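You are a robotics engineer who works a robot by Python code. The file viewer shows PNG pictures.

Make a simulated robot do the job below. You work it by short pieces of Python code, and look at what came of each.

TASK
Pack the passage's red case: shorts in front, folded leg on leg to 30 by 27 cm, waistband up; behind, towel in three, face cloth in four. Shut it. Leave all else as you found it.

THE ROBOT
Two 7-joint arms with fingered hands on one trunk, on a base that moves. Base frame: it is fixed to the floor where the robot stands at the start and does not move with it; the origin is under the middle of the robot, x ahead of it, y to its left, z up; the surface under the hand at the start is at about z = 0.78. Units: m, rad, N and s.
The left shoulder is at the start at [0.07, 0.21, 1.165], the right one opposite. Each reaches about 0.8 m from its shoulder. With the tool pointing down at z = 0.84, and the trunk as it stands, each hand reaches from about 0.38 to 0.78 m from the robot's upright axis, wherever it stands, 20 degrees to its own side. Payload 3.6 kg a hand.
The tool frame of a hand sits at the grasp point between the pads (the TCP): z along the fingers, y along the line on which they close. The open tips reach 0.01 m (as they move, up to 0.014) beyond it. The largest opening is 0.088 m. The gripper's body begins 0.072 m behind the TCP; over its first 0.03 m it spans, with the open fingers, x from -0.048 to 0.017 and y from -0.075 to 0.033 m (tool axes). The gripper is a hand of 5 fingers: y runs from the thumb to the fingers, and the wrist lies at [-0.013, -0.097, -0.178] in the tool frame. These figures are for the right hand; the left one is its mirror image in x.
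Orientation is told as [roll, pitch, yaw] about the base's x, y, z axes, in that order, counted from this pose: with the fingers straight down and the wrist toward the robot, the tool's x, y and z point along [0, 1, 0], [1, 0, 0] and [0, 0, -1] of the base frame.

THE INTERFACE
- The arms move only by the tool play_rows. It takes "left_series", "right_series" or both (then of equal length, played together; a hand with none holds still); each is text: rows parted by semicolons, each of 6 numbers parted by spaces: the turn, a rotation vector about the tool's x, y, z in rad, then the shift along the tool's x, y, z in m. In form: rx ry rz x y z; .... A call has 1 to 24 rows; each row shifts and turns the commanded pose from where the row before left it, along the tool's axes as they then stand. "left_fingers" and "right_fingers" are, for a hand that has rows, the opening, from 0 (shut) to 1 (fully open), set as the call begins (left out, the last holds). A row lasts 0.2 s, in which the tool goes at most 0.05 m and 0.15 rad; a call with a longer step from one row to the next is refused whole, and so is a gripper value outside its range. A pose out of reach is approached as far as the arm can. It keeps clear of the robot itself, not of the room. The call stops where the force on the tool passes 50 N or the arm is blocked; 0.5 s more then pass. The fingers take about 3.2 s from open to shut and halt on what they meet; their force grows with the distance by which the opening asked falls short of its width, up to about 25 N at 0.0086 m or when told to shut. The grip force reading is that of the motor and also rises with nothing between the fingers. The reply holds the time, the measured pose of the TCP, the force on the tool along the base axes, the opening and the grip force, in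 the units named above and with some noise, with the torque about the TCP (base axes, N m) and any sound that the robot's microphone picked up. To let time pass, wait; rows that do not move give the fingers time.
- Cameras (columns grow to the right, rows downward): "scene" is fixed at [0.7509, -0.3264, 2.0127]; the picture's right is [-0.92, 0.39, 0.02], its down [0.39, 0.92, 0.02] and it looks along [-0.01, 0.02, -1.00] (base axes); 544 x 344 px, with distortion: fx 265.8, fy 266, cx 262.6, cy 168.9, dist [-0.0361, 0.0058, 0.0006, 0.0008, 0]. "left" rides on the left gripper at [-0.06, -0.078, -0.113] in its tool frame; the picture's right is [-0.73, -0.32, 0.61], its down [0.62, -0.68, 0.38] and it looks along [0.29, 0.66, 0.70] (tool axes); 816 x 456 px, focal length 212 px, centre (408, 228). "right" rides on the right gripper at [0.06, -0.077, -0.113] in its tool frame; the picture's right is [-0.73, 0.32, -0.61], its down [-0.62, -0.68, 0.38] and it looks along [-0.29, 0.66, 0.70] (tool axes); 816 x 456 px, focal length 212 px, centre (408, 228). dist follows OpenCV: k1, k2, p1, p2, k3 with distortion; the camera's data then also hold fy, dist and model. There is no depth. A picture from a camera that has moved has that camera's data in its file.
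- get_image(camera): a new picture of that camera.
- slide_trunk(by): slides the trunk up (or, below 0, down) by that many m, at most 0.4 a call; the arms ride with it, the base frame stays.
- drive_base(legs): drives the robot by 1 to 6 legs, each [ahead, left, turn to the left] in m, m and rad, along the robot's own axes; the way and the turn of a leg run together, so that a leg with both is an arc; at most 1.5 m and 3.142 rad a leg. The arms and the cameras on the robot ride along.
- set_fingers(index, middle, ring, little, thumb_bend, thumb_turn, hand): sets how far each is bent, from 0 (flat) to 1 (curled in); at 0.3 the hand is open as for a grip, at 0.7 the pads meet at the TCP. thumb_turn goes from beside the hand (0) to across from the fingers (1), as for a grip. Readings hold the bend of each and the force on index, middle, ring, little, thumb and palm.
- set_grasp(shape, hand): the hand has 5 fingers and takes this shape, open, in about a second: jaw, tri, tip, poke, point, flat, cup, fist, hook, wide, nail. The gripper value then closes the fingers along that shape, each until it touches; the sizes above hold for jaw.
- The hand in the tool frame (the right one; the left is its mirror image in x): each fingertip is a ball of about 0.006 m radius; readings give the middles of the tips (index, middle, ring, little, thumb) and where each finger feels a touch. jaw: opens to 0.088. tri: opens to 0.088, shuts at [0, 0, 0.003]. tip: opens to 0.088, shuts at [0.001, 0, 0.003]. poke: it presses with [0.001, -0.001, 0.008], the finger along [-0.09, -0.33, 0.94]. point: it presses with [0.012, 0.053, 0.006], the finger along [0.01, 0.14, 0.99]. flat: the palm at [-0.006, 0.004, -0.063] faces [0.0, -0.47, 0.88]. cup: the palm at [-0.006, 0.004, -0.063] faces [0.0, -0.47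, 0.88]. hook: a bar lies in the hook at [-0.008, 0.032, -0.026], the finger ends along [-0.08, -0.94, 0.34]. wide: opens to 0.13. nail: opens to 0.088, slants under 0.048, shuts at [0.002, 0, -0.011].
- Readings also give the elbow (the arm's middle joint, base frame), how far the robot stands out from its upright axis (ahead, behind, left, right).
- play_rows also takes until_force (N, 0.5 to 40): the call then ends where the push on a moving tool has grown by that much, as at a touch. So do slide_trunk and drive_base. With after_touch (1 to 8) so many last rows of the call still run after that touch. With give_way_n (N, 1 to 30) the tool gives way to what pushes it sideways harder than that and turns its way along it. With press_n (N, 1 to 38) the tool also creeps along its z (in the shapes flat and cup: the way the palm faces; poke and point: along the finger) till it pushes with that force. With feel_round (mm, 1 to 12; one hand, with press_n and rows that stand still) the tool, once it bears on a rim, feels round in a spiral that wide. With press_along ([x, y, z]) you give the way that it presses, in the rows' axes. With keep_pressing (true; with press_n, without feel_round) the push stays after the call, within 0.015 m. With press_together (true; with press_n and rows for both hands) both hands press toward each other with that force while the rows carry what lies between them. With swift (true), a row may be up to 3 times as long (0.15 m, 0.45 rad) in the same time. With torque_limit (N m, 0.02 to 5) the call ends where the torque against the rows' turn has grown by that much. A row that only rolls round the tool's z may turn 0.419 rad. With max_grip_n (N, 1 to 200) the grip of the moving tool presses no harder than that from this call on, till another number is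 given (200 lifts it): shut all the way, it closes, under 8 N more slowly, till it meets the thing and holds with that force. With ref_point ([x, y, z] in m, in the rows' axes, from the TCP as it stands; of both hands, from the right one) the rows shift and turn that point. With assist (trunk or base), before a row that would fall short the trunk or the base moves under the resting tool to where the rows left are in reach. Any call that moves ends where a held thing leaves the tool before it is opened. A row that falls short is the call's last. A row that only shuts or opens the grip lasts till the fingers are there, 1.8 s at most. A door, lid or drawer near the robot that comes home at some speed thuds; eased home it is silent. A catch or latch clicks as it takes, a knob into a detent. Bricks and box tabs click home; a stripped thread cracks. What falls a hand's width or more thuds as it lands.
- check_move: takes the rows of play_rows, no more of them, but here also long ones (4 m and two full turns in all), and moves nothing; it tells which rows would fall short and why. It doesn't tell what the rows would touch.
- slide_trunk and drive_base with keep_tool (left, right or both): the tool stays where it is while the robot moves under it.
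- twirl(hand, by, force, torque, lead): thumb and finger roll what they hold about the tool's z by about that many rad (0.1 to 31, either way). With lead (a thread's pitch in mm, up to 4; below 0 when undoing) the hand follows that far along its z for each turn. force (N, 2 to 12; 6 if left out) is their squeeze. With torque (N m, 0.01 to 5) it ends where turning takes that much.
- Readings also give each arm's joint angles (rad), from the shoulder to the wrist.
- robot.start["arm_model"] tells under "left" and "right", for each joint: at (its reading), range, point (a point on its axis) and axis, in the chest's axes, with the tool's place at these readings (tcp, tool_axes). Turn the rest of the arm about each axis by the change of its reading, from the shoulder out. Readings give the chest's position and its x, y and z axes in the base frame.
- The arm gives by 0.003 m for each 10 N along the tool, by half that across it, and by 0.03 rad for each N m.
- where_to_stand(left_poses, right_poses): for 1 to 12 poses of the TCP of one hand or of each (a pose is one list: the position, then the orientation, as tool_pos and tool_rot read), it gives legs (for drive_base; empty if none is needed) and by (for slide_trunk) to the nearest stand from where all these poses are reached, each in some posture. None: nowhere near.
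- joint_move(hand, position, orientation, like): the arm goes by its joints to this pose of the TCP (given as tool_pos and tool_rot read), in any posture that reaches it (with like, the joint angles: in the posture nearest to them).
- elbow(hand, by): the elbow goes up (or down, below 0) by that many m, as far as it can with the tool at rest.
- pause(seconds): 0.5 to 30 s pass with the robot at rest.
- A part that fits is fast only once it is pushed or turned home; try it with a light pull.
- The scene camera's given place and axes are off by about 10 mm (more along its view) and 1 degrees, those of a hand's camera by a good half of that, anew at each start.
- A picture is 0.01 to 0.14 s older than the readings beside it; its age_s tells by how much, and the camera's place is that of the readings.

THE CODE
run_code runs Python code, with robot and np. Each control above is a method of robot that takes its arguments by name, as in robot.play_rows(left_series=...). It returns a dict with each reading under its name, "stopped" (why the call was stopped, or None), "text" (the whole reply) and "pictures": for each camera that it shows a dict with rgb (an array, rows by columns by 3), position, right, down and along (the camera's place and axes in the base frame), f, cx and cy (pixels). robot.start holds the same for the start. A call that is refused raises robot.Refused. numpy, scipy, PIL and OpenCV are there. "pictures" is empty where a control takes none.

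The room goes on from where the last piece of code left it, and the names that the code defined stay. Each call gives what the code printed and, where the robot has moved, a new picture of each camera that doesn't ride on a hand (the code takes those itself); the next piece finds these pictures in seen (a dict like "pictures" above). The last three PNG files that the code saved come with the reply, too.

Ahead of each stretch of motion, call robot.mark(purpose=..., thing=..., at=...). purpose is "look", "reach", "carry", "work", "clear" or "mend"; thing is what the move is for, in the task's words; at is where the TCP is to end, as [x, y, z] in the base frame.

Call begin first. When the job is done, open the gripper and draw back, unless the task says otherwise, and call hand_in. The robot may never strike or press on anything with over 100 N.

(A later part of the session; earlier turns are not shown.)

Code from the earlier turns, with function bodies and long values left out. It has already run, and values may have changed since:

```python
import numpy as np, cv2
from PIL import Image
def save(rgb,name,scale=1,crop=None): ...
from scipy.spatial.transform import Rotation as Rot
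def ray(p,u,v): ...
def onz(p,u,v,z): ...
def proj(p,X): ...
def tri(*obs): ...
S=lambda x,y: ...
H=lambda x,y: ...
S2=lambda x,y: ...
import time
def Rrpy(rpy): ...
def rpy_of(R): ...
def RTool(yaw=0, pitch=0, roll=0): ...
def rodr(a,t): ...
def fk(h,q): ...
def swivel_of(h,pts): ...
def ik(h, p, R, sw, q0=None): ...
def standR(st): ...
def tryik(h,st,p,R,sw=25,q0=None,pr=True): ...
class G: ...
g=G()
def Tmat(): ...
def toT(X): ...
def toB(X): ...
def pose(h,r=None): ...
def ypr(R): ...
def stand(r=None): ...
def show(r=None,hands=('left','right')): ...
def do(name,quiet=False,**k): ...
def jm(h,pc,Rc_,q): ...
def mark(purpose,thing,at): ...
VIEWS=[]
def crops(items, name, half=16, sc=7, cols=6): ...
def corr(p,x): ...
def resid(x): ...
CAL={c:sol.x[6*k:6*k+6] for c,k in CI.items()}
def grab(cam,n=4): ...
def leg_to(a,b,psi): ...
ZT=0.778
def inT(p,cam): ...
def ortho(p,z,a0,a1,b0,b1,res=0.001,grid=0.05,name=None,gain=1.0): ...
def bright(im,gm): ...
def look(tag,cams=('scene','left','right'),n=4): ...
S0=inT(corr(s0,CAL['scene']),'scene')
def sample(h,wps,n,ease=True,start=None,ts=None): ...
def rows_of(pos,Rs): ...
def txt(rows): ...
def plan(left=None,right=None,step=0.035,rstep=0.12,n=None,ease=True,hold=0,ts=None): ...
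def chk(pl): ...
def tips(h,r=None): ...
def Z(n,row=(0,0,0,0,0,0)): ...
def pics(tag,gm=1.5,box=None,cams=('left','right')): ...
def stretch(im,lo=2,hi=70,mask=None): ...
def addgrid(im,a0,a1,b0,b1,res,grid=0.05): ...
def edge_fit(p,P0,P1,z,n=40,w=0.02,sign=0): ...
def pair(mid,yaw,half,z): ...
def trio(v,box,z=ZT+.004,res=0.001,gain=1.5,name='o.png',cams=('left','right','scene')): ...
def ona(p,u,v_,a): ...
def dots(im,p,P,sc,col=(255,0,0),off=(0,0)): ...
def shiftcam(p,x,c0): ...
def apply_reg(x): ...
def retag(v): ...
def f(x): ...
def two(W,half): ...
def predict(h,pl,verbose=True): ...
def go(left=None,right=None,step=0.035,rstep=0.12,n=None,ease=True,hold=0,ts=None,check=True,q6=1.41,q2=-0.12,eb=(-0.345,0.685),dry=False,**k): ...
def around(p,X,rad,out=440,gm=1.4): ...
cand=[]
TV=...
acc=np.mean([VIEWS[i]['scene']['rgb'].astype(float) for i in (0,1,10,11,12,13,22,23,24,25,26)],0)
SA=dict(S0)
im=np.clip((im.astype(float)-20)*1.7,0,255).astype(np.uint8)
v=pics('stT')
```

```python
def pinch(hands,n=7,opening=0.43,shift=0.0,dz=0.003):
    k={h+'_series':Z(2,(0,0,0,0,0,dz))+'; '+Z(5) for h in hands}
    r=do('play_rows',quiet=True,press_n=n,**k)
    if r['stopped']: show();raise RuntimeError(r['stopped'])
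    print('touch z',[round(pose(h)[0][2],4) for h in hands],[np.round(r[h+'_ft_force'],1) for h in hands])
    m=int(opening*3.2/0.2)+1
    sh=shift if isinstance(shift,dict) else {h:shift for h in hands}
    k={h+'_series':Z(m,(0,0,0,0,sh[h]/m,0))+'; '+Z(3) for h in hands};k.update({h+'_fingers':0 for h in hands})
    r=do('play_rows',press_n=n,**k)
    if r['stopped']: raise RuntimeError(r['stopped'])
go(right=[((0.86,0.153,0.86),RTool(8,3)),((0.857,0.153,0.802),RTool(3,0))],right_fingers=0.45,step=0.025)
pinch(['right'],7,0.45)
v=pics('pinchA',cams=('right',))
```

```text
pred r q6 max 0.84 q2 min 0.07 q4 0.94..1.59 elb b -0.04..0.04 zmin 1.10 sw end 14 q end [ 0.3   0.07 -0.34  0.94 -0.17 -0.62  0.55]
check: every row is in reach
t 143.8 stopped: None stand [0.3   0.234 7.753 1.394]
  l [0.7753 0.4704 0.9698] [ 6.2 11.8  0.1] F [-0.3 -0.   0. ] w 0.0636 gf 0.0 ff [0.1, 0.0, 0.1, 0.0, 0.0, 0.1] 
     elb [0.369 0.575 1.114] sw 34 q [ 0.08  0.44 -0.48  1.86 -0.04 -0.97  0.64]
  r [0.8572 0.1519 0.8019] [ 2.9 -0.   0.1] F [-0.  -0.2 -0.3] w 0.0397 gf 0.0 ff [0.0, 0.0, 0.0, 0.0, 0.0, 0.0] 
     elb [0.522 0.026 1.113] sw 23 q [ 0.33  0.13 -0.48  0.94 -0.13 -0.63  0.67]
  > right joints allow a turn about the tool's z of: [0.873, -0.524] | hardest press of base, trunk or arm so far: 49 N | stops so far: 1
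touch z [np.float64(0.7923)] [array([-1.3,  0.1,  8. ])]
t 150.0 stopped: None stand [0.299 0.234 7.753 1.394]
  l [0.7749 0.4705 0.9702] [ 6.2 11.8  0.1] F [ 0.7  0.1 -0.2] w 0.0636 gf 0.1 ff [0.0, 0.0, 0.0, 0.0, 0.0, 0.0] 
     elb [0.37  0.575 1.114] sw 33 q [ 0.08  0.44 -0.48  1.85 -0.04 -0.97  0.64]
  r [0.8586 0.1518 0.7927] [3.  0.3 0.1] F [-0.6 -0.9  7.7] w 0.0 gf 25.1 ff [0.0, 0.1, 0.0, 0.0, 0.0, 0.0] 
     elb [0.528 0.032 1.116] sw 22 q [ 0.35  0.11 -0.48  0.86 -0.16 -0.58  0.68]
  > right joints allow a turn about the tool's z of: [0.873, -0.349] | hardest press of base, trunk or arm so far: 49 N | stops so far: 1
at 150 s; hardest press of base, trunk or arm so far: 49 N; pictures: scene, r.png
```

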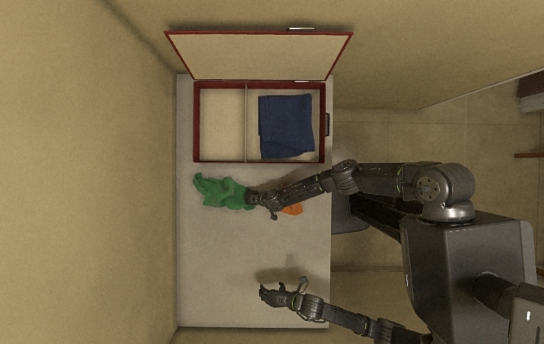

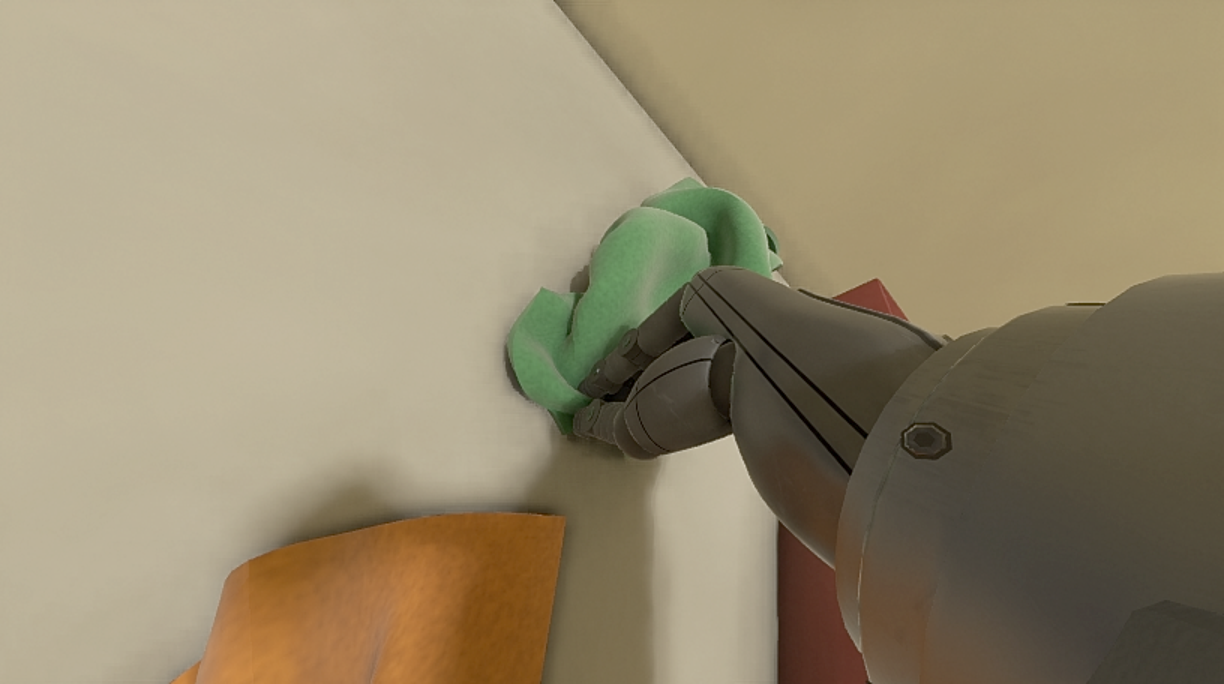

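```python
mark('carry','towel',(0.92,0.27,1.33))
R_=[((0.875,0.16,0.88),RTool(6,8)),((0.92,0.22,1.10),RTool(14,35)),((0.92,0.27,1.33),RTool(20,58))]
L_=[((0.77,0.47,0.98),RTool(0,18)),((0.75,0.45,1.01),RTool(-18,36)),((0.73,0.43,1.04),RTool(-33,52))]
go(L_,R_,step=0.03,ts=np.array([.2,.6,1]),hold=0)
v=pics('hangT',gm=1.3,box=(0.6,1.25,0.0,0.75))
```

```text
pred l q6 max 0.95 q2 min 0.45 q4 1.85..1.94 elb b 0.58..0.65 zmin 1.11 sw end 62 q end [-0.12  0.76 -0.5   1.85 -0.02  0.25  0.59]
 pred r q6 max 0.86 q2 min 0.12 q4 0.93..1.99 elb b -0.01..0.03 zmin 1.11 sw end 23 q end [ 0.58  0.17 -0.5   1.99 -0.21 -0.86  0.53]
check: every row is in reach
t 155.8 stopped: None stand [0.3   0.235 7.753 1.393]
  l [0.7299 0.431  1.0395] [-33.1  52.    0.1] F [ 0.8 -1.3 -1.1] w 0.0636 gf 0.1 ff [0.1, 0.0, 0.1, 0.1, 0.0, 0.0] 
     elb [0.308 0.652 1.162] sw 63 q [-0.12  0.77 -0.5   1.86 -0.    0.25  0.58]
  r [0.9214 0.2706 1.3266] [19.5 57.6  0.4] F [ 0.3  0.6 -0.4] w 0.0 gf 25.1 ff [0.1, 0.0, 0.0, 0.0, 0.0, 0.0] 
     elb [0.591 0.011 1.157] sw 26 q [ 0.6   0.21 -0.53  1.99 -0.22 -0.87  0.59]
  > left joints allow a turn about the tool's z of: [4.014, -1.222] | right joints allow a turn about the tool's z of: [0.524, -5.236] | hardest press of base, trunk or arm so far: 49 N | stops so far: 1
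at 158 s; hardest press of base, trunk or arm so far: 49 N; pictures: scene, l.png, r.png, o.png
```

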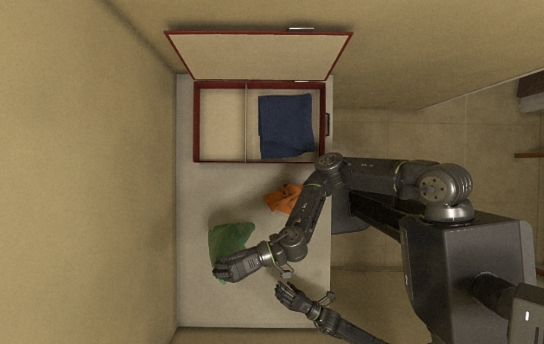

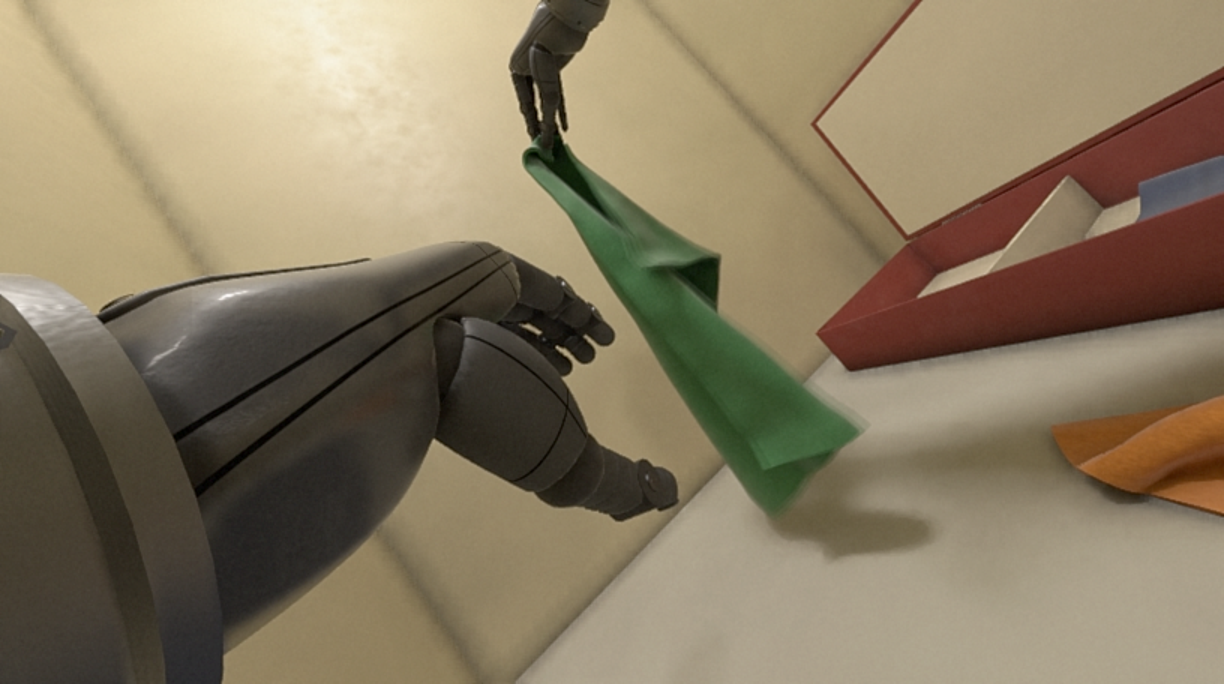

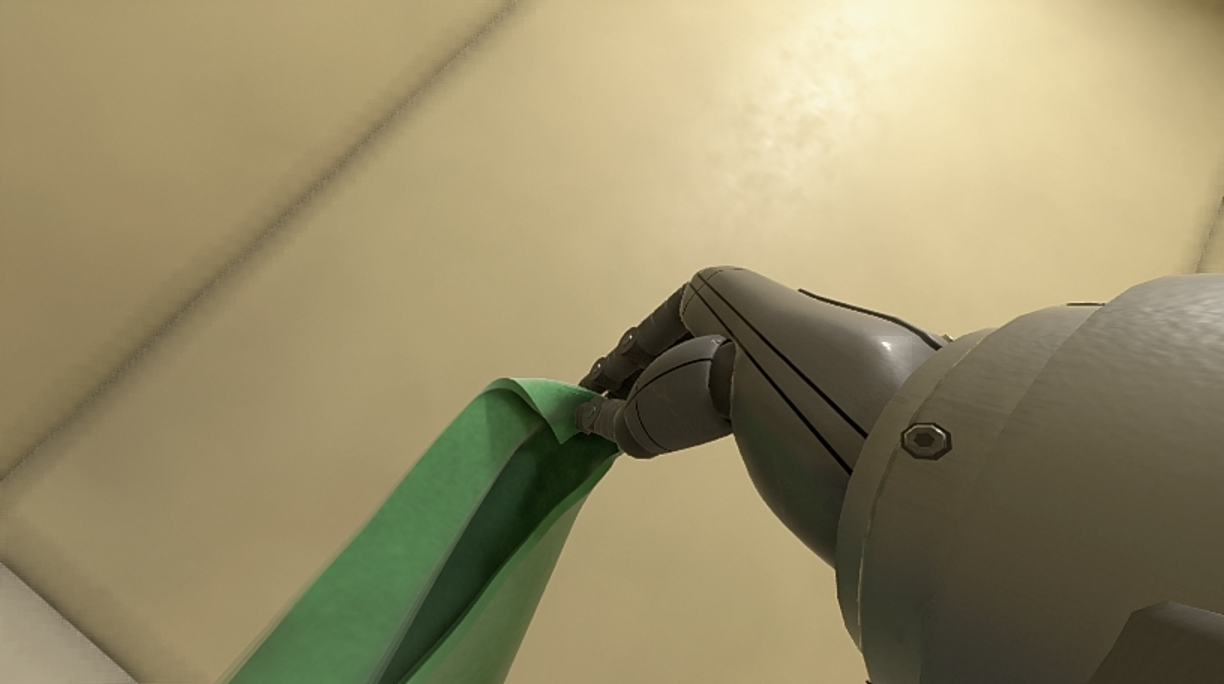

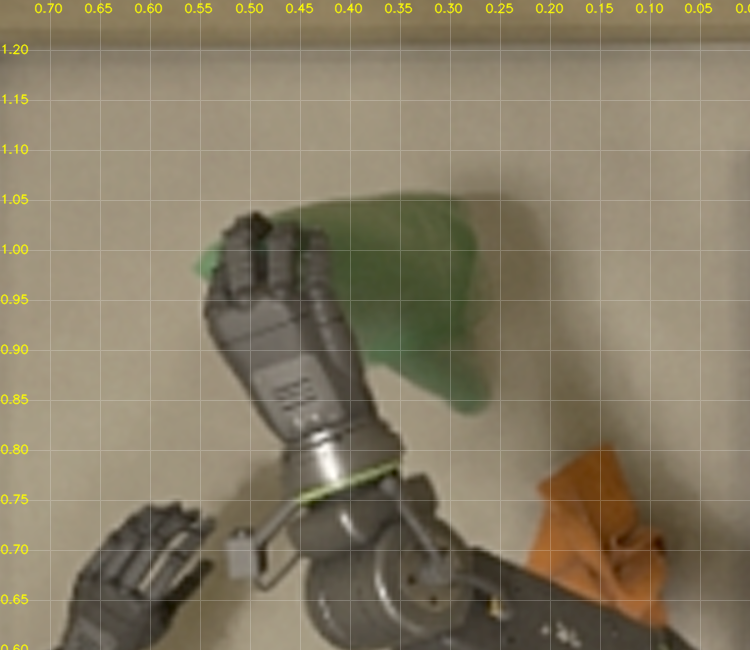

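```python
do('pause',seconds=2.0)
v=look('hangT2',n=2)
TV=[around(v['left'],(0.93,0.28,1.07),0.30,out=900,gm=1.6)]
Image.fromarray(TV[0]['rgb']).save('c.png')
save(bright(v['right']['rgb'],1.4),'r.png',1.5)
ortho(v['scene'],1.05,0.7,1.15,0.1,0.55,res=0.0006,name='o.png',gain=1.6);
```

```text
t 161.8 stopped: None stand [0.3   0.235 7.753 1.393]
  l [0.73   0.4309 1.0395] [-33.1  52.    0.1] F [ 0.8 -1.6 -1.2] w 0.0636 gf 0.0 ff [0.1, 0.0, 0.0, 0.0, 0.0, 0.0] 
     elb [0.308 0.652 1.162] sw 63 q [-0.12  0.77 -0.5   1.86 -0.    0.25  0.58]
  r [0.9215 0.2705 1.3265] [19.5 57.6  0.4] F [ 0.4  0.7 -0.2] w 0.0 gf 24.9 ff [0.0, 0.0, 0.0, 0.1, 0.0, 0.1] 
     elb [0.591 0.011 1.157] sw 26 q [ 0.6   0.21 -0.53  1.99 -0.22 -0.87  0.59]
  > hardest press of base, trunk or arm so far: 49 N | stops so far: 1
at 163 s; hardest press of base, trunk or arm so far: 49 N; pictures: scene, c.png, r.png, o.png
```

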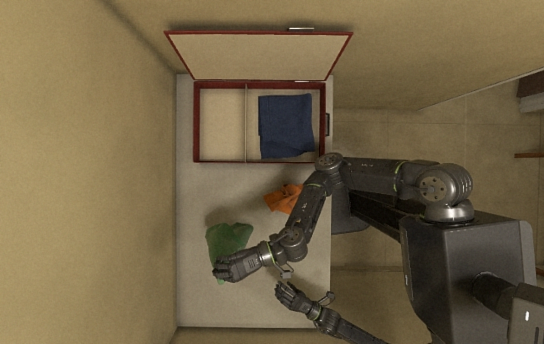

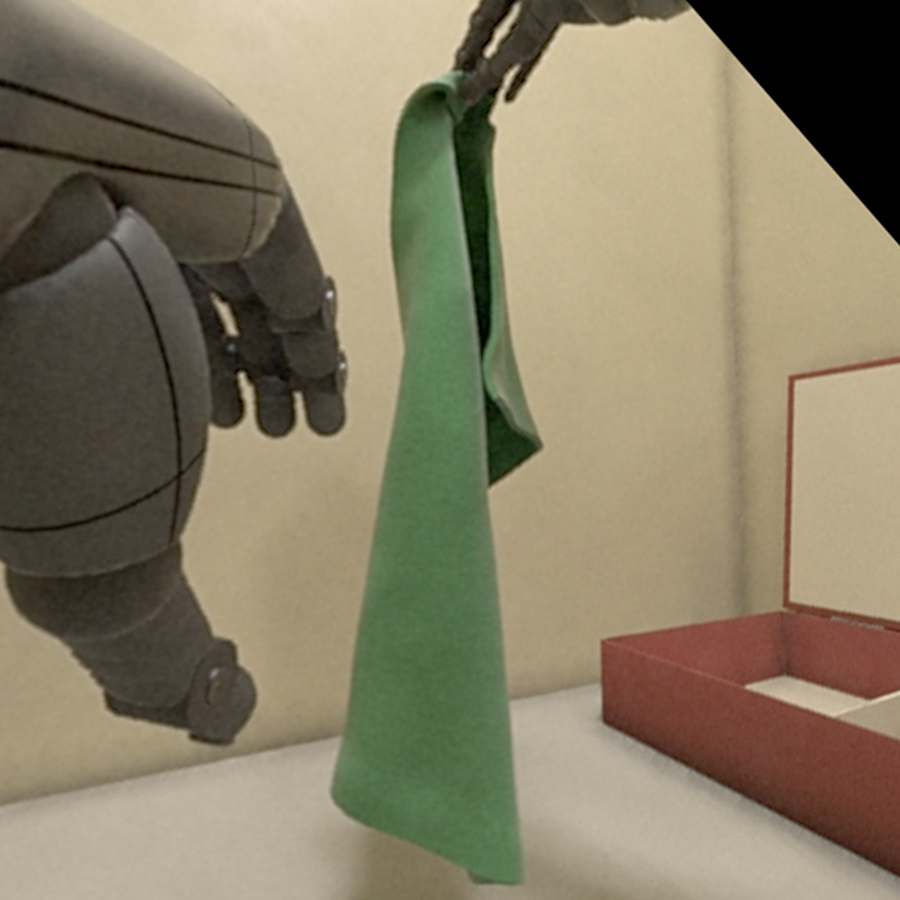

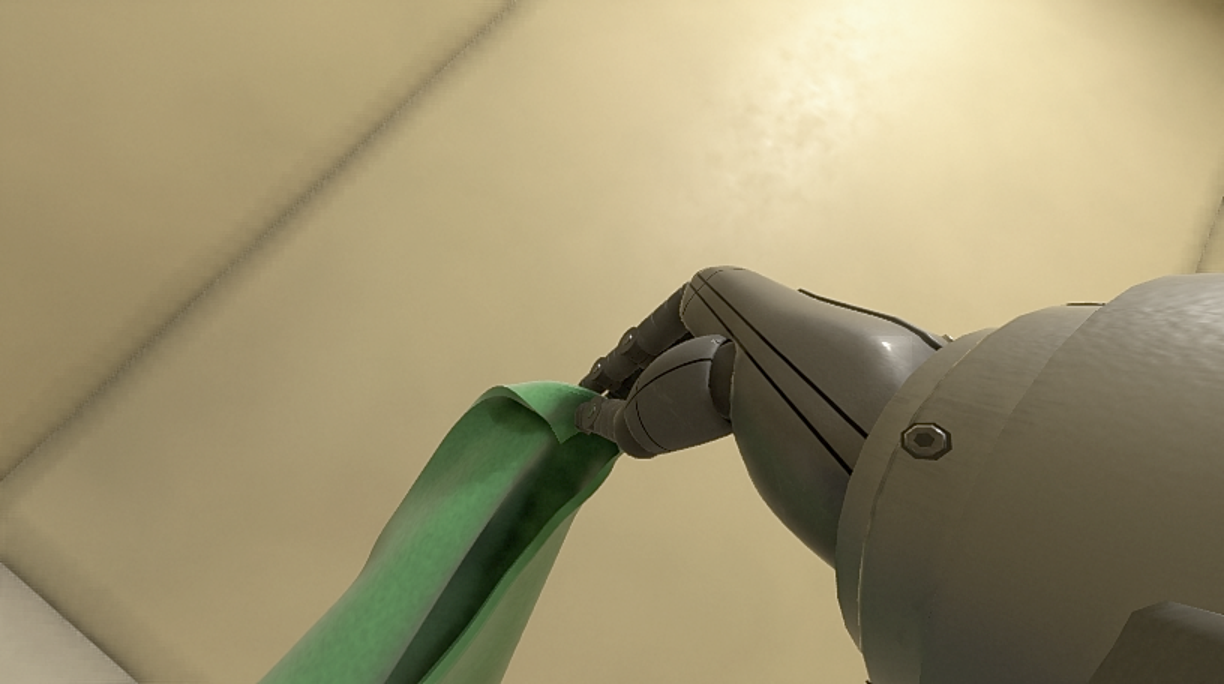

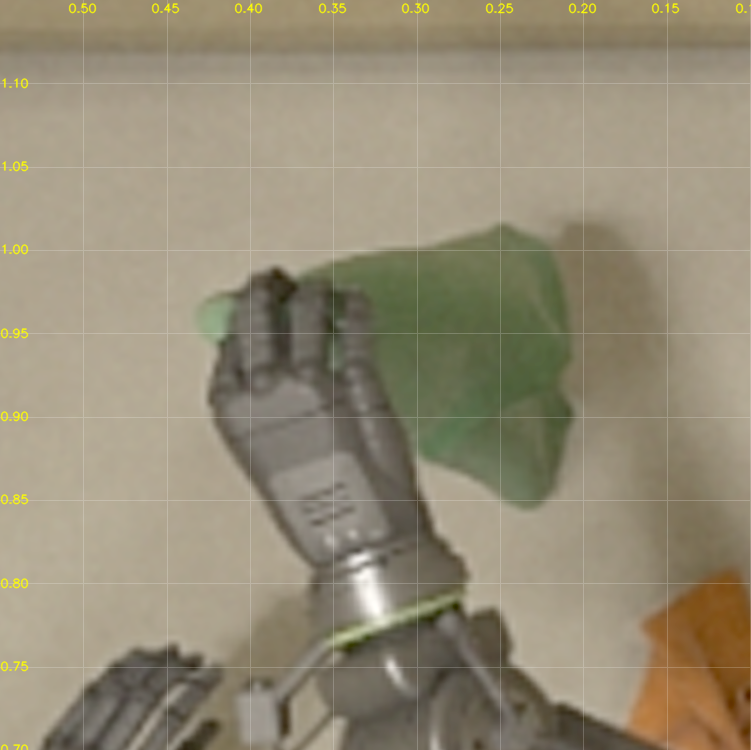

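```python
seq=[]
for i in range(8):
    r=robot.get_image(camera='left');p=inT(corr(r['pictures']['left'],CAL['left']),'left');seq.append((r['time_s'],p));time.sleep(0.12)
print([t for t,_ in seq])
ims=[around(p,(0.93,0.27,1.07),0.30,out=640,gm=1.7)['rgb'][:,170:470] for t,p in seq]
Image.fromarray(np.vstack([np.hstack(ims[:4]),np.hstack(ims[4:])])).save('c.png')
```

```text
Traceback (most recent call last):
  File "code53", line 4, in <module>
    r=robot.get_image(camera='left');p=inT(corr(r['pictures']['left'],CAL['left']),'left');seq.append((r['time_s'],p));time.sleep(0.12)
                                                                                                       ~^^^^^^^^^^
KeyError: 'time_s'
at 164 s; hardest press of base, trunk or arm so far: 49 N; pictures: none, as the robot has not moved
```

```python
seq=[]
for i in range(8):
    r=robot.get_image(camera='left');p=inT(corr(r['pictures']['left'],CAL['left']),'left');seq.append(p);time.sleep(0.12)
print(r['text'])
ims=[around(p,(0.93,0.27,1.07),0.30,out=640,gm=1.7)['rgb'][:,170:470] for p in seq]
Image.fromarray(np.vstack([np.hstack(ims[:4]),np.hstack(ims[4:])])).save('c.png')
```

```text
taken
at 164 s; hardest press of base, trunk or arm so far: 49 N; pictures: c.png
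```

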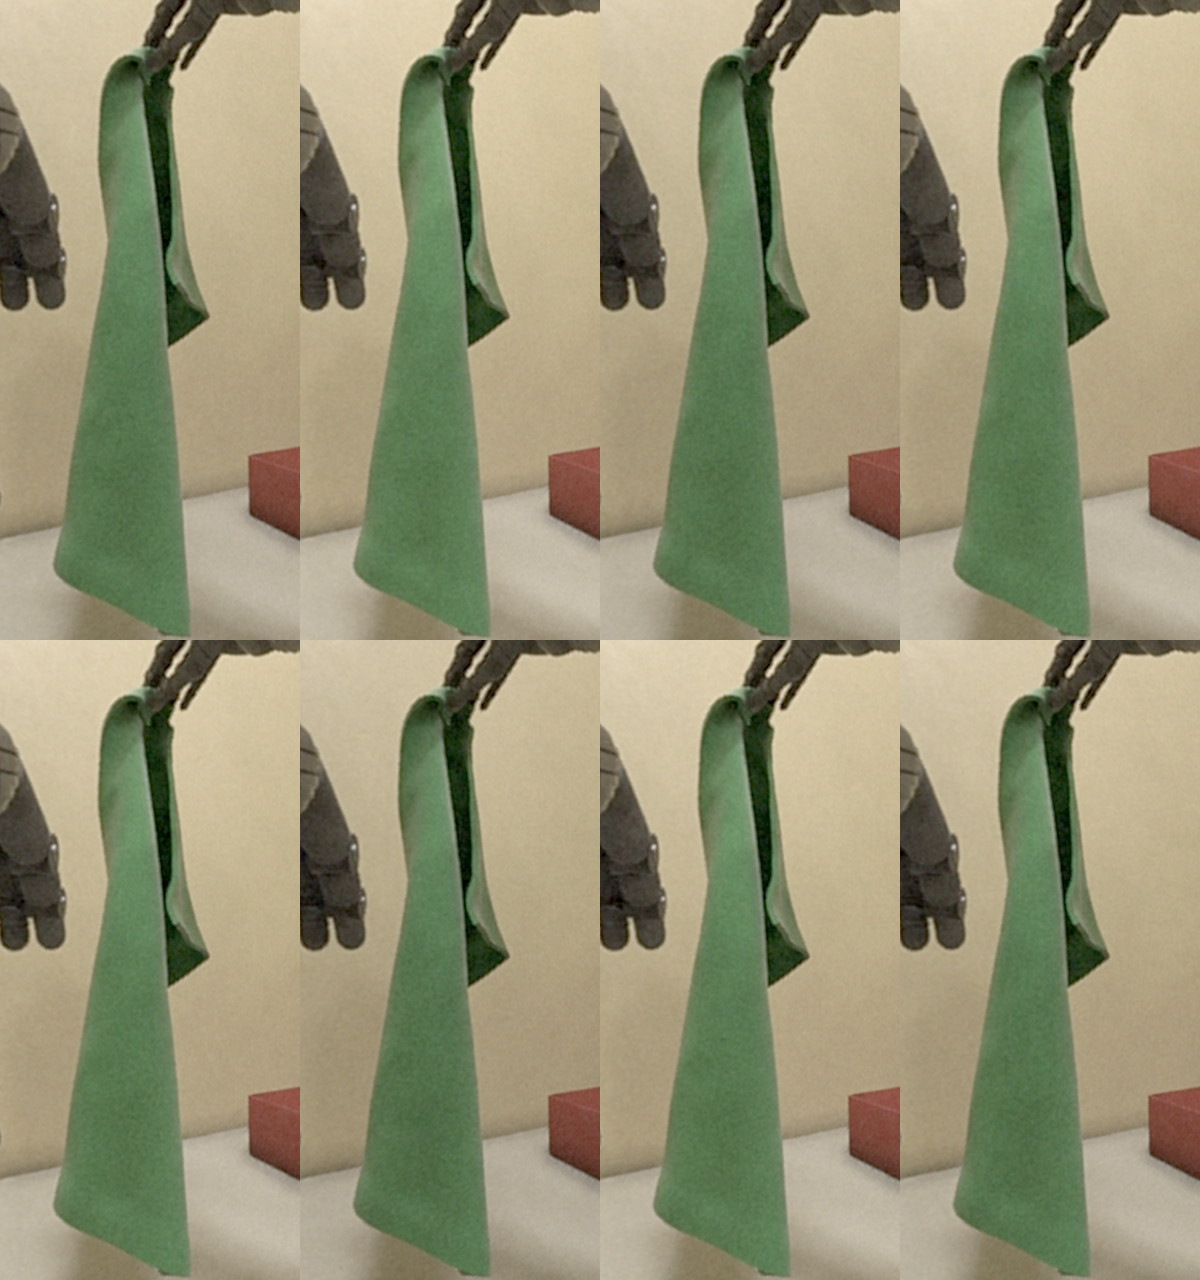

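```python
v=look('hangT3',n=10)
CL=around(v['left'],(0.92,0.24,1.15),0.20,out=800,gm=2.0)
CS=around(v['scene'],(0.92,0.26,1.08),0.16,out=800,gm=1.0)
CS['rgb']=np.clip((CS['rgb'].astype(float)-15)*2.4,0,255).astype(np.uint8)
CR=around(v['right'],(0.92,0.25,1.15),0.16,out=800,gm=2.0)
def epi(dst,src,u,w,zs,col):
    o,d=ray(src,u,w)
    for t in zs:
        X=o+d*t;uv=proj(dst,X)[0];cv2.circle(dst['rgb'],tuple(np.int32(uv)),2,col,-1);cv2.putText(dst['rgb'],'%.2f'%t,tuple(np.int32(uv)+3),0,0.35,col,1,cv2.LINE_AA)
print(v['left']['position'],v['right']['position'])
Image.fromarray(np.hstack([CL['rgb'],CS['rgb']])).save('c.png');Image.fromarray(CR['rgb']).save('r.png')
```

```text
[0.5949 0.4574 1.0453] [0.771  0.2735 1.3218]
at 164 s; hardest press of base, trunk or arm so far: 49 N; pictures: c.png, r.png
```

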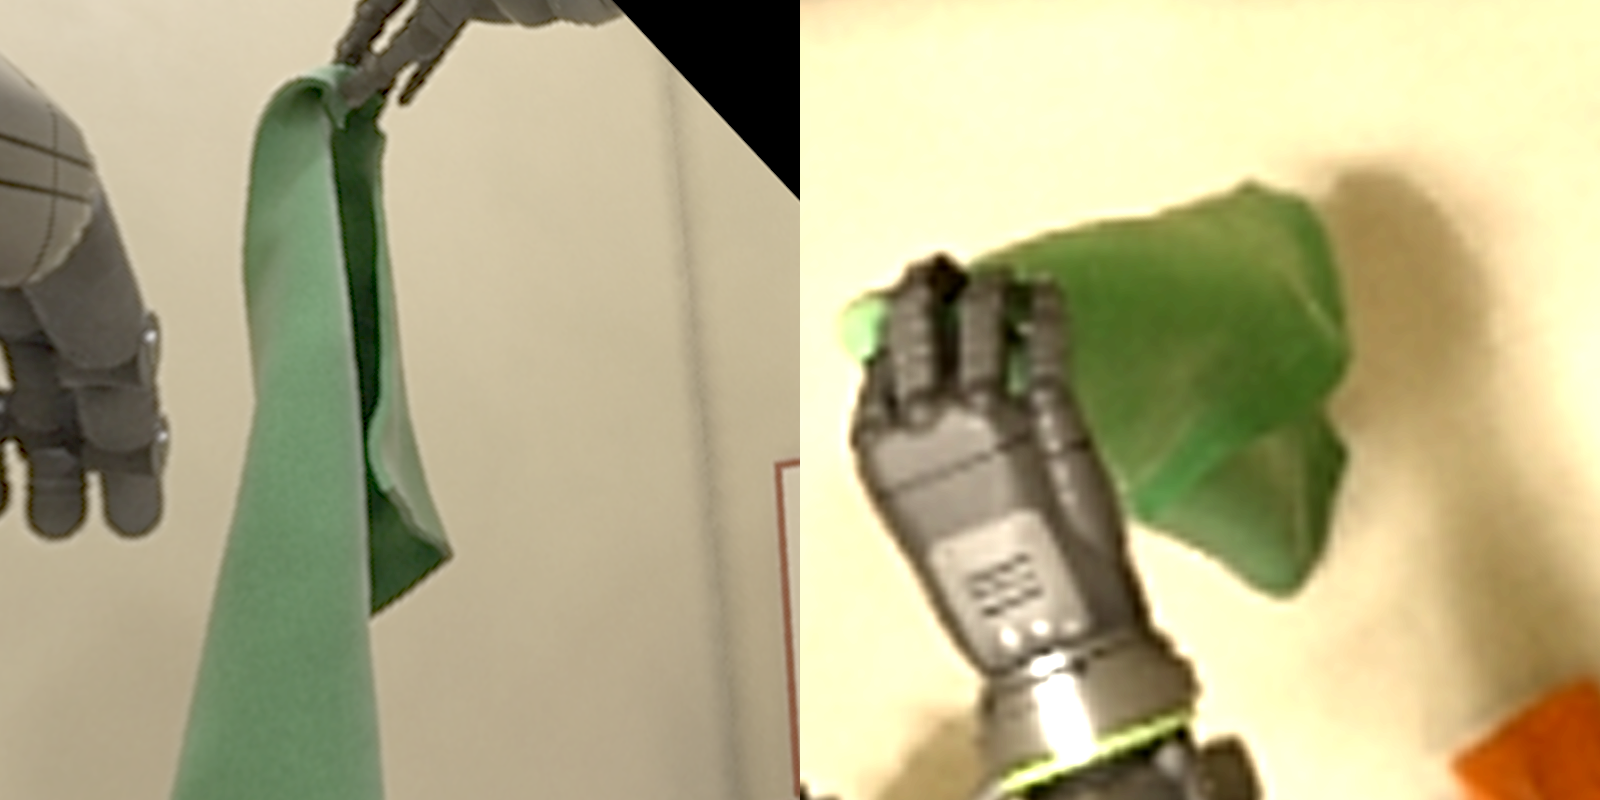

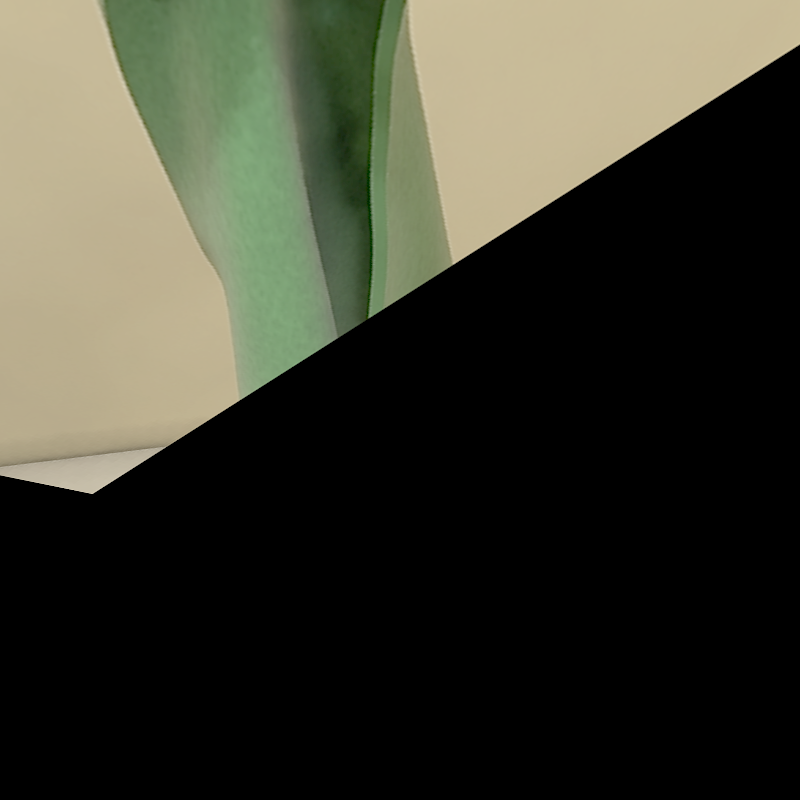

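```python
CS2=dict(CS);CS2['rgb']=CS['rgb'].copy()
for (u,w),col in (((385,487),(255,0,0)),((452,552),(0,0,255)),((372,430),(255,0,255))):
    epi(CS2,CL,u,w,np.arange(0.30,0.47,0.02),col)
    o,d=ray(CL,u,w);print([(round(t,2),(o+d*t).round(3).tolist()) for t in (0.34,0.36,0.38,0.40,0.42)])
Image.fromarray(CS2['rgb']).save('c.png')
print(tri((CL,372,330),(CR,378,200)),tri((CL,375,250),(CR,380,120)))
```

```text
[(0.34, [0.878, 0.276, 1.097]), (0.36, [0.894, 0.265, 1.1]), (0.38, [0.911, 0.254, 1.104]), (0.4, [0.927, 0.244, 1.107]), (0.42, [0.944, 0.233, 1.11])]
[(0.34, [0.864, 0.251, 1.071]), (0.36, [0.88, 0.239, 1.072]), (0.38, [0.896, 0.227, 1.074]), (0.4, [0.912, 0.215, 1.075]), (0.42, [0.927, 0.203, 1.077])]
[(0.34, [0.877, 0.283, 1.121]), (0.36, [0.893, 0.273, 1.125]), (0.38, [0.91, 0.262, 1.13]), (0.4, [0.926, 0.252, 1.134]), (0.42, [0.943, 0.242, 1.138])]
(array([0.9639, 0.2412, 1.2053]), [0.0112, 0.0112]) (array([0.9466, 0.2457, 1.2443]), [0.0068, 0.0068])
at 164 s; hardest press of base, trunk or arm so far: 49 N; pictures: c.png
```

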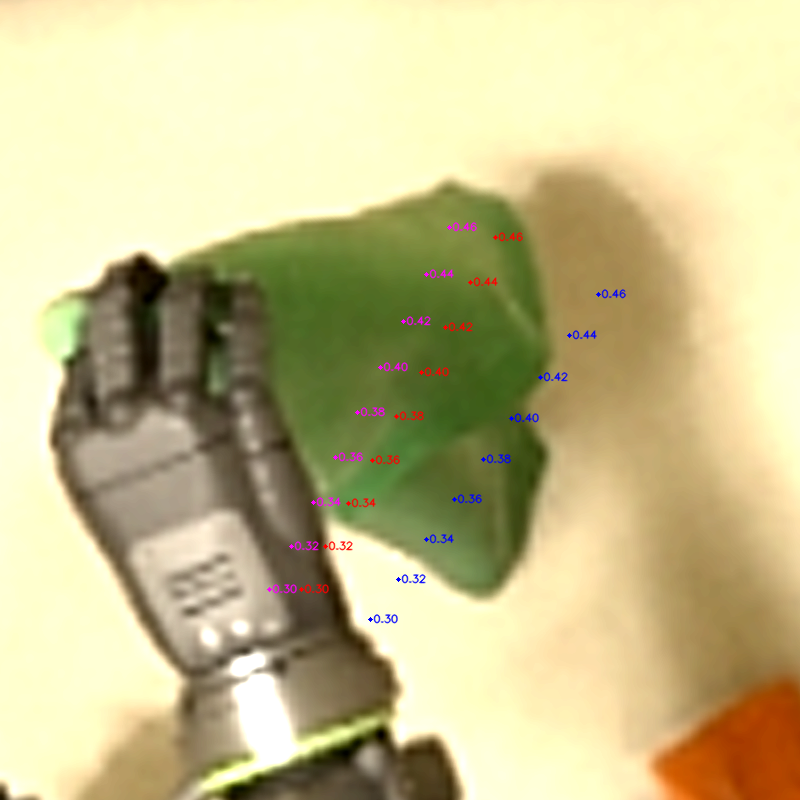

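```python
def Rzy(az,el=0,side='left',roll=0):
    # tool z at azimuth/elevation; closing line horizontal, fingers on the hand's own outer side
    a,e=np.radians([az,el]);z=np.array([np.cos(a)*np.cos(e),np.sin(a)*np.cos(e),np.sin(e)])
    y=np.array([-np.sin(a),np.cos(a),0])*(1 if side=='left' else -1)
    return np.array([np.cross(y,z),y,z]).T@Rot.from_euler('z',roll,degrees=True).as_matrix()
C=np.array([0.876,0.277,1.097]);RG=Rzy(-52,-5)
pre=C-0.055*RG[:,2]-0.025*RG[:,1]+np.array([0,0,-0.02]);print(pre)
mark('reach','towel',C+0.028*RG[:,2]+np.array([0,0,0.016]))
go(left=[(pre,RG)],left_fingers=0.55,rstep=0.1,dry=True)
go(left=[(pre,RG)],left_fingers=0.55,rstep=0.1)
v=look('preC',n=6)
save(bright(v['left']['rgb'],1.7),'l.png',1.5)
ortho(v['scene'],1.1,0.7,1.1,0.1,0.5,res=0.0006,name='o.png',gain=1.8);
```

```text
[0.8226 0.3048 1.0818]
 pred l q6 max 0.24 q2 min -0.02 q4 1.73..1.85 elb b 0.44..0.65 zmin 1.09 sw end -3 q end [-0.07 -0.02 -0.32  1.73  0.43 -0.19  1.05]
check: every row is in reach
dry []
 pred l q6 max 0.24 q2 min -0.02 q4 1.73..1.85 elb b 0.44..0.65 zmin 1.09 sw end -3 q end [-0.07 -0.02 -0.32  1.73  0.43 -0.19  1.05]
check: every row is in reach
t 168.9 stopped: None stand [0.301 0.233 7.753 1.393]
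  l [0.8227 0.3036 1.0819] [ 37.7  -0.2 -84.8] F [ 0.9 -2.8 -1.9] w 0.0481 gf 0.0 ff [0.1, 0.0, 0.0, 0.0, 0.1, 0.0] 
     elb [0.347 0.437 1.086] sw -3 q [-0.07 -0.02 -0.31  1.74  0.44 -0.2   1.04]
  r [0.9212 0.2689 1.3264] [19.4 57.6  0.5] F [ 0.3  0.3 -0.1] w 0.0 gf 25.3 ff [0.0, 0.0, 0.0, 0.0, 0.0, 0.0] 
     elb [0.591 0.011 1.156] sw 26 q [ 0.59  0.21 -0.53  1.99 -0.22 -0.88  0.59]
  > left joints allow a turn about the tool's z of: [5.236, -0.175] | hardest press of base, trunk or arm so far: 49 N | stops so far: 1
at 169 s; hardest press of base, trunk or arm so far: 49 N; pictures: scene, l.png, o.png
```

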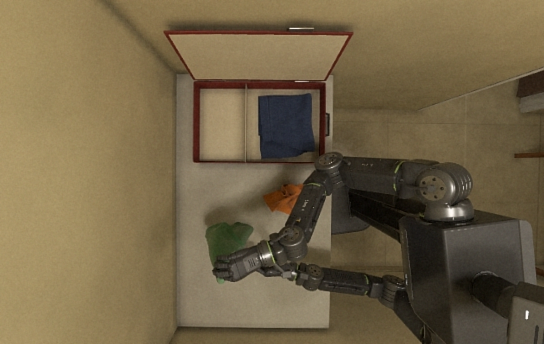

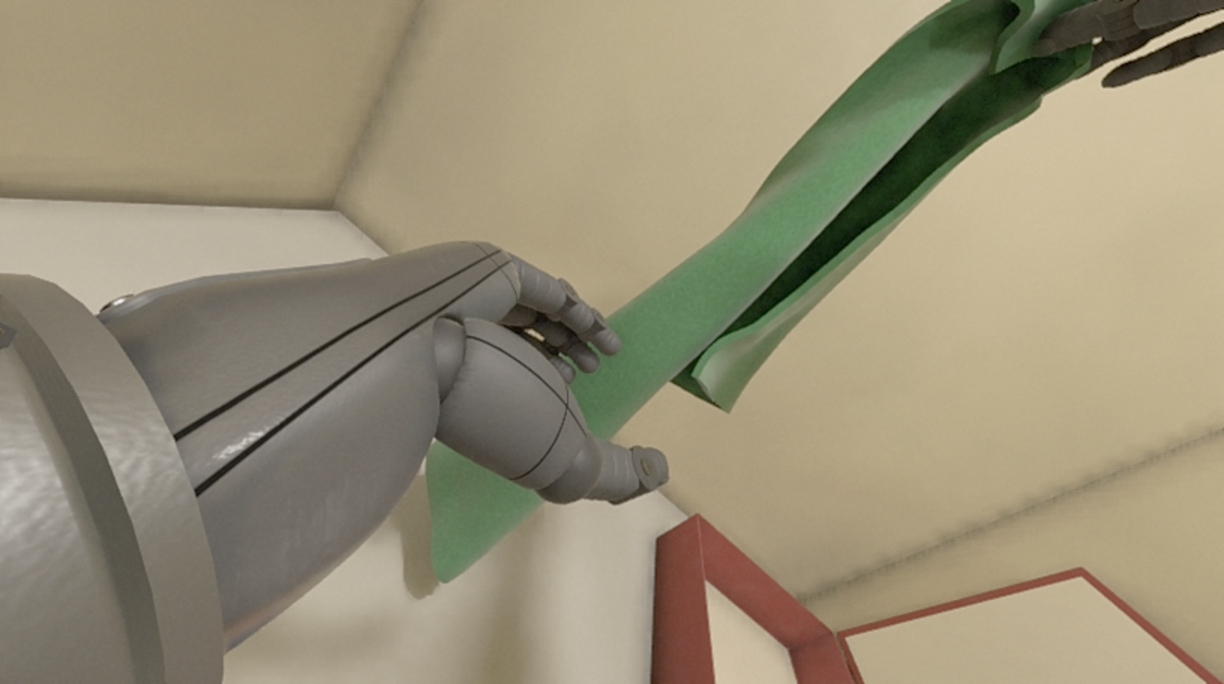

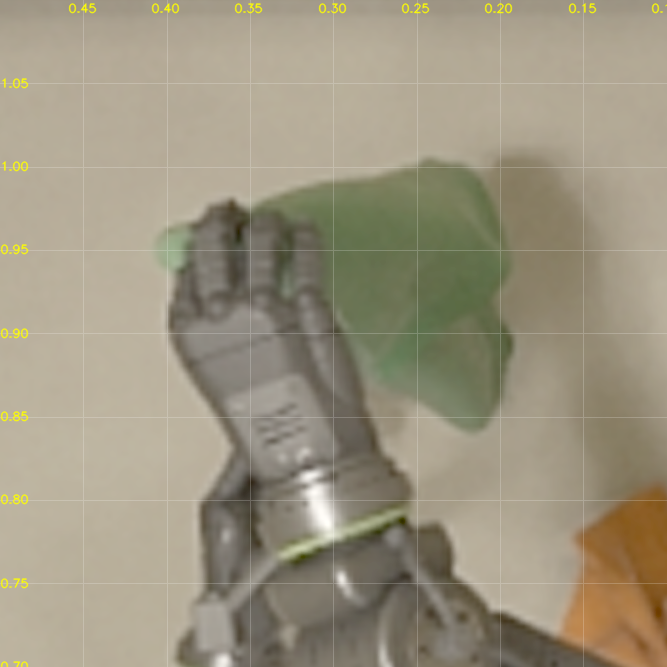

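```python
CL2=around(v['left'],(0.91,0.25,1.13),0.10,out=800,gm=2.0)
CL1=around(VIEWS[-2]['left'],(0.91,0.25,1.13),0.10,out=800,gm=2.0)
A2=dict(CL2);A2['rgb']=CL2['rgb'].copy()
for (u,w),col in (((385,487),(255,0,0)),((452,552),(0,0,255)),((372,430),(255,0,255))):
    epi(A2,CL,u,w,np.arange(0.32,0.47,0.02),col)
Image.fromarray(np.hstack([CL1['rgb'],A2['rgb']])).save('c.png');print(v['left']['position'])
```

```text
[0.704  0.3369 1.144 ]
at 169 s; hardest press of base, trunk or arm so far: 49 N; pictures: c.png
```

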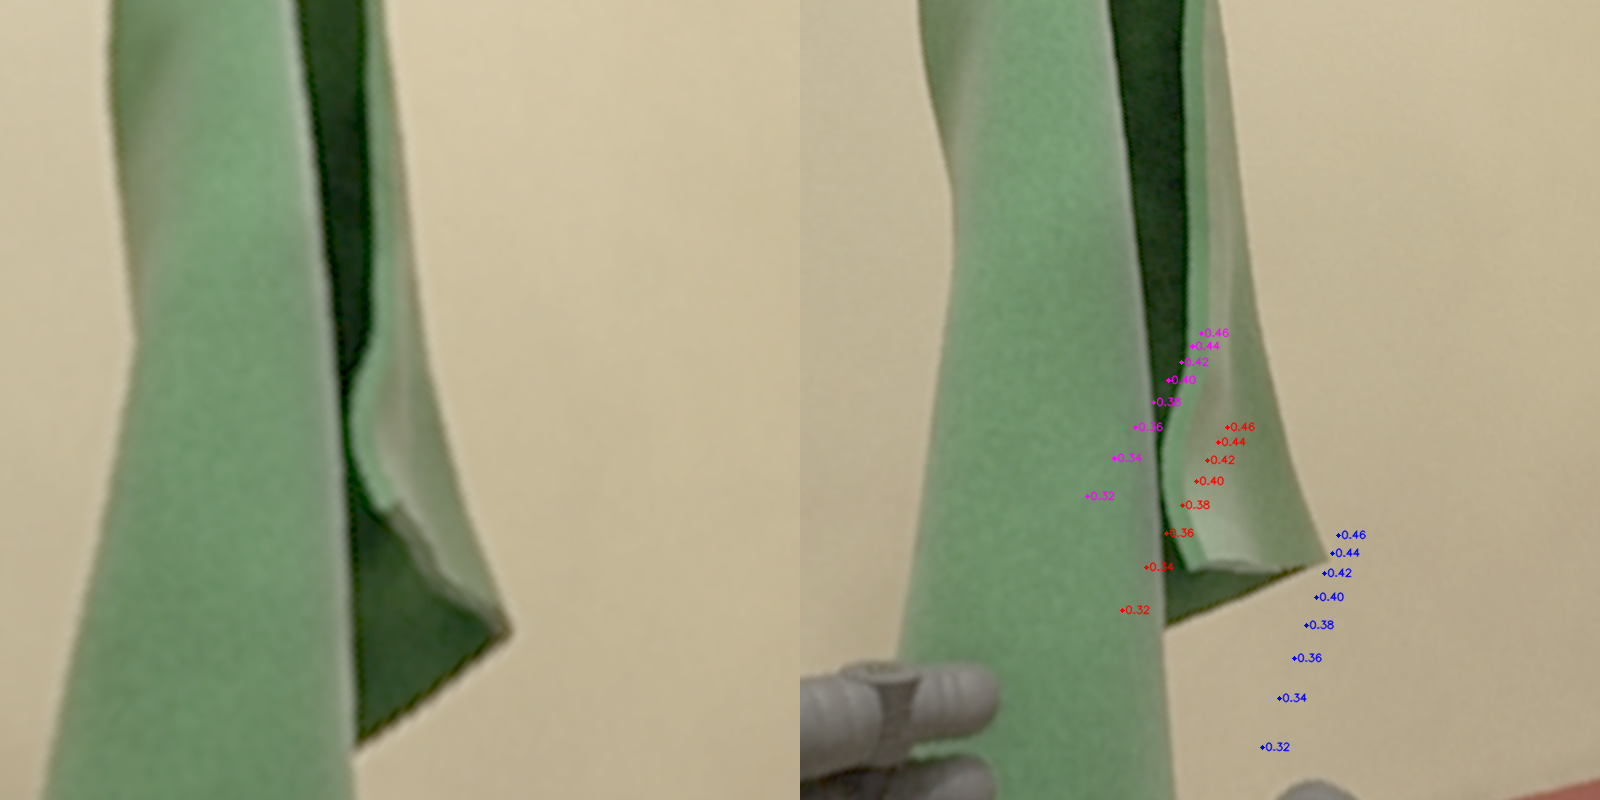

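```python
RG=Rzy(-42,-5);zz,yy=RG[:,2].copy(),RG[:,1];zz[2]=0
ridge=np.array([0.877,0.272,0])
def at(depth,side,z): return ridge+depth*zz+(side-0.030)*yy+np.array([0,0,z])
for sw in (0,20,40,55): tryik('left',stand(),at(0.035,-0.016,1.072),RG,sw,g.last['left_joint angles'])
for sw in (0,20,40,55): tryik('left',stand(),*pose('left'),sw,g.last['left_joint angles'])
```

```text
l [0.872 0.214 1.072] err 0.000 sw -0 elb [0.42 0.4  1.1 ] wr [0.67 0.26 1.08] q [ 0.17 -0.13 -0.64  1.37 -1.38 -0.43  2.91]
l [0.872 0.214 1.072] err 0.001 sw 14 elb [0.44 0.44 1.1 ] wr [0.67 0.26 1.08] q [ 0.27 -0.01 -0.83  1.37 -1.25 -0.59  2.98]
l [0.872 0.214 1.072] err 0.002 sw 17 elb [0.45 0.45 1.11] wr [0.67 0.26 1.08] q [ 0.29  0.01 -0.86  1.38 -1.21 -0.62  2.98]
l [0.872 0.214 1.072] err 0.003 sw 19 elb [0.45 0.45 1.11] wr [0.67 0.26 1.08] q [ 0.31  0.02 -0.88  1.38 -1.19 -0.64  2.98]
l [0.823 0.304 1.082] err 0.000 sw -0 elb [0.35 0.45 1.09] wr [0.64 0.39 1.09] q [-0.05  0.02 -0.35  1.72  0.28 -0.18  1.24]
l [0.823 0.304 1.082] err 0.000 sw 20 elb [0.38 0.52 1.09] wr [0.64 0.39 1.09] q [ 0.07  0.25 -0.6   1.72 -0.76 -0.26  2.52]
l [0.823 0.304 1.082] err 0.000 sw 39 elb [0.41 0.57 1.12] wr [0.64 0.39 1.09] q [ 0.24  0.42 -0.88  1.72 -0.99 -0.46  2.98]
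l [0.823 0.304 1.082] err 0.001 sw 39 elb [0.41 0.57 1.12] wr [0.64 0.39 1.09] q [ 0.24  0.43 -0.89  1.73 -0.98 -0.46  2.98]
at 169 s; hardest press of base, trunk or arm so far: 49 N; pictures: none, as the robot has not moved
```

```python
for az,el in ((-45,-25),(-48,-30),(-45,-18)):
    RG=Rzy(az,el);zz=np.array([np.cos(np.radians(az)),np.sin(np.radians(az)),0]);yy=RG[:,1]
    L_=[(at(-0.02,-0.016,1.06),RG),(at(0.035,-0.016,1.055),RG),(at(0.035,-0.008,1.11),RG)]
    go(left=L_,step=0.01,dry=True)
    for sw in (10,25): tryik('left',stand(),*L_[1],sw,g.last['left_joint angles'])
```

```text
pred l q6 max 0.50 q2 min -0.71 q4 1.51..1.77 elb b 0.26..0.43 zmin 1.09 sw end -48 q end [-0.   -0.71 -0.09  1.65 -0.3  -0.5   0.86]
check: every row is in reach
dry ['left q2 -0.71']
l [0.869 0.215 1.055] err 0.000 sw 10 elb [0.44 0.43 1.1 ] wr [0.68 0.26 1.12] q [ 0.26 -0.05 -0.74  1.49 -0.66 -0.72  2.16]
l [0.869 0.215 1.055] err 0.000 sw 25 elb [0.47 0.47 1.12] wr [0.68 0.26 1.12] q [ 0.39  0.07 -0.94  1.49 -0.62 -0.83  2.37]
 pred l q6 max 0.65 q2 min -0.64 q4 1.54..1.79 elb b 0.27..0.43 zmin 1.09 sw end -41 q end [ 0.03 -0.64 -0.15  1.68 -0.34 -0.65  0.91]
check: every row is in reach
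dry ['left q2 -0.64']
l [0.866 0.215 1.055] err 0.000 sw 10 elb [0.45 0.43 1.11] wr [0.69 0.27 1.13] q [ 0.27 -0.05 -0.72  1.53 -0.51 -0.77  1.95]
l [0.866 0.215 1.055] err 0.000 sw 25 elb [0.47 0.47 1.12] wr [0.69 0.27 1.13] q [ 0.4   0.08 -0.92  1.53 -0.48 -0.86  2.18]
 pred l q6 max 0.39 q2 min -0.65 q4 1.47..1.74 elb b 0.27..0.43 zmin 1.09 sw end -45 q end [-0.01 -0.65 -0.11  1.62 -0.13 -0.39  0.84]
check: every row is in reach
dry ['left q2 -0.65']
l [0.869 0.215 1.055] err 0.000 sw 10 elb [0.44 0.43 1.1 ] wr [0.68 0.27 1.1 ] q [ 0.24 -0.04 -0.74  1.45 -0.83 -0.59  2.39]
l [0.869 0.215 1.055] err 0.000 sw 25 elb [0.46 0.47 1.11] wr [0.68 0.27 1.1 ] q [ 0.37  0.08 -0.95  1.45 -0.79 -0.72  2.59]
at 169 s; hardest press of base, trunk or arm so far: 49 N; pictures: scene
```

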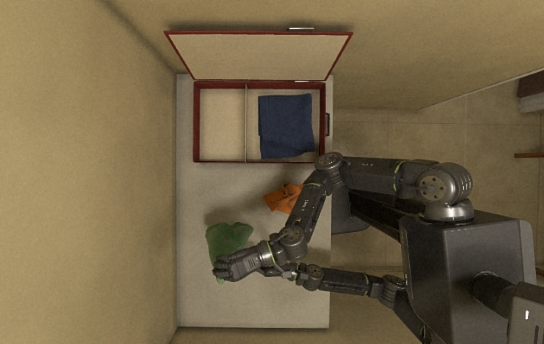

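```python
az,el=-46,-28
RG=Rzy(az,el);zz=np.array([np.cos(np.radians(az)),np.sin(np.radians(az)),0]);yy=RG[:,1]
def jsim(h,q1,n=7):
    q0=np.array(g.last[h+'_joint angles']);Rc,c=standR(stand())
    for t in np.linspace(0,1,n):
        q=q0*(1-t)+q1*t;pp,RR,pts,_=fk(h,q);print('   tcp',(Rc@pp+c).round(3),'elb',(Rc@pts[3]+c).round(2),'q2 %.2f'%q[1])
P0=at(-0.035,-0.016,1.065)
q1,_,_=tryik('left',stand(),P0,RG,42,[0.35,0.25,-0.95,1.65,-0.5,-0.8,2.2]);jsim('left',q1)
def jmT(h,p,R,q):
    return do('joint_move',hand=h,position=list(map(float,toB(p))),orientation=list(map(float,rpy_of(Tmat()@R))),like=list(map(float,q)))
```

```text
l [0.82  0.265 1.065] err 0.000 sw 42 elb [0.47 0.55 1.13] wr [0.64 0.32 1.14] q [ 0.44  0.36 -1.12  1.81 -0.48 -1.01  2.43]
   tcp [0.821 0.304 1.085] elb [0.35 0.44 1.09] q2 -0.02
   tcp [0.82 0.26 1.09] elb [0.37 0.46 1.09] q2 0.04
   tcp [0.815 0.231 1.085] elb [0.39 0.48 1.09] q2 0.11
   tcp [0.811 0.22  1.075] elb [0.41 0.49 1.1 ] q2 0.17
   tcp [0.811 0.224 1.065] elb [0.43 0.51 1.11] q2 0.23
   tcp [0.814 0.24  1.061] elb [0.45 0.53 1.12] q2 0.30
   tcp [0.82  0.265 1.065] elb [0.47 0.55 1.13] q2 0.36
at 169 s; hardest press of base, trunk or arm so far: 49 N; pictures: none, as the robot has not moved
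```

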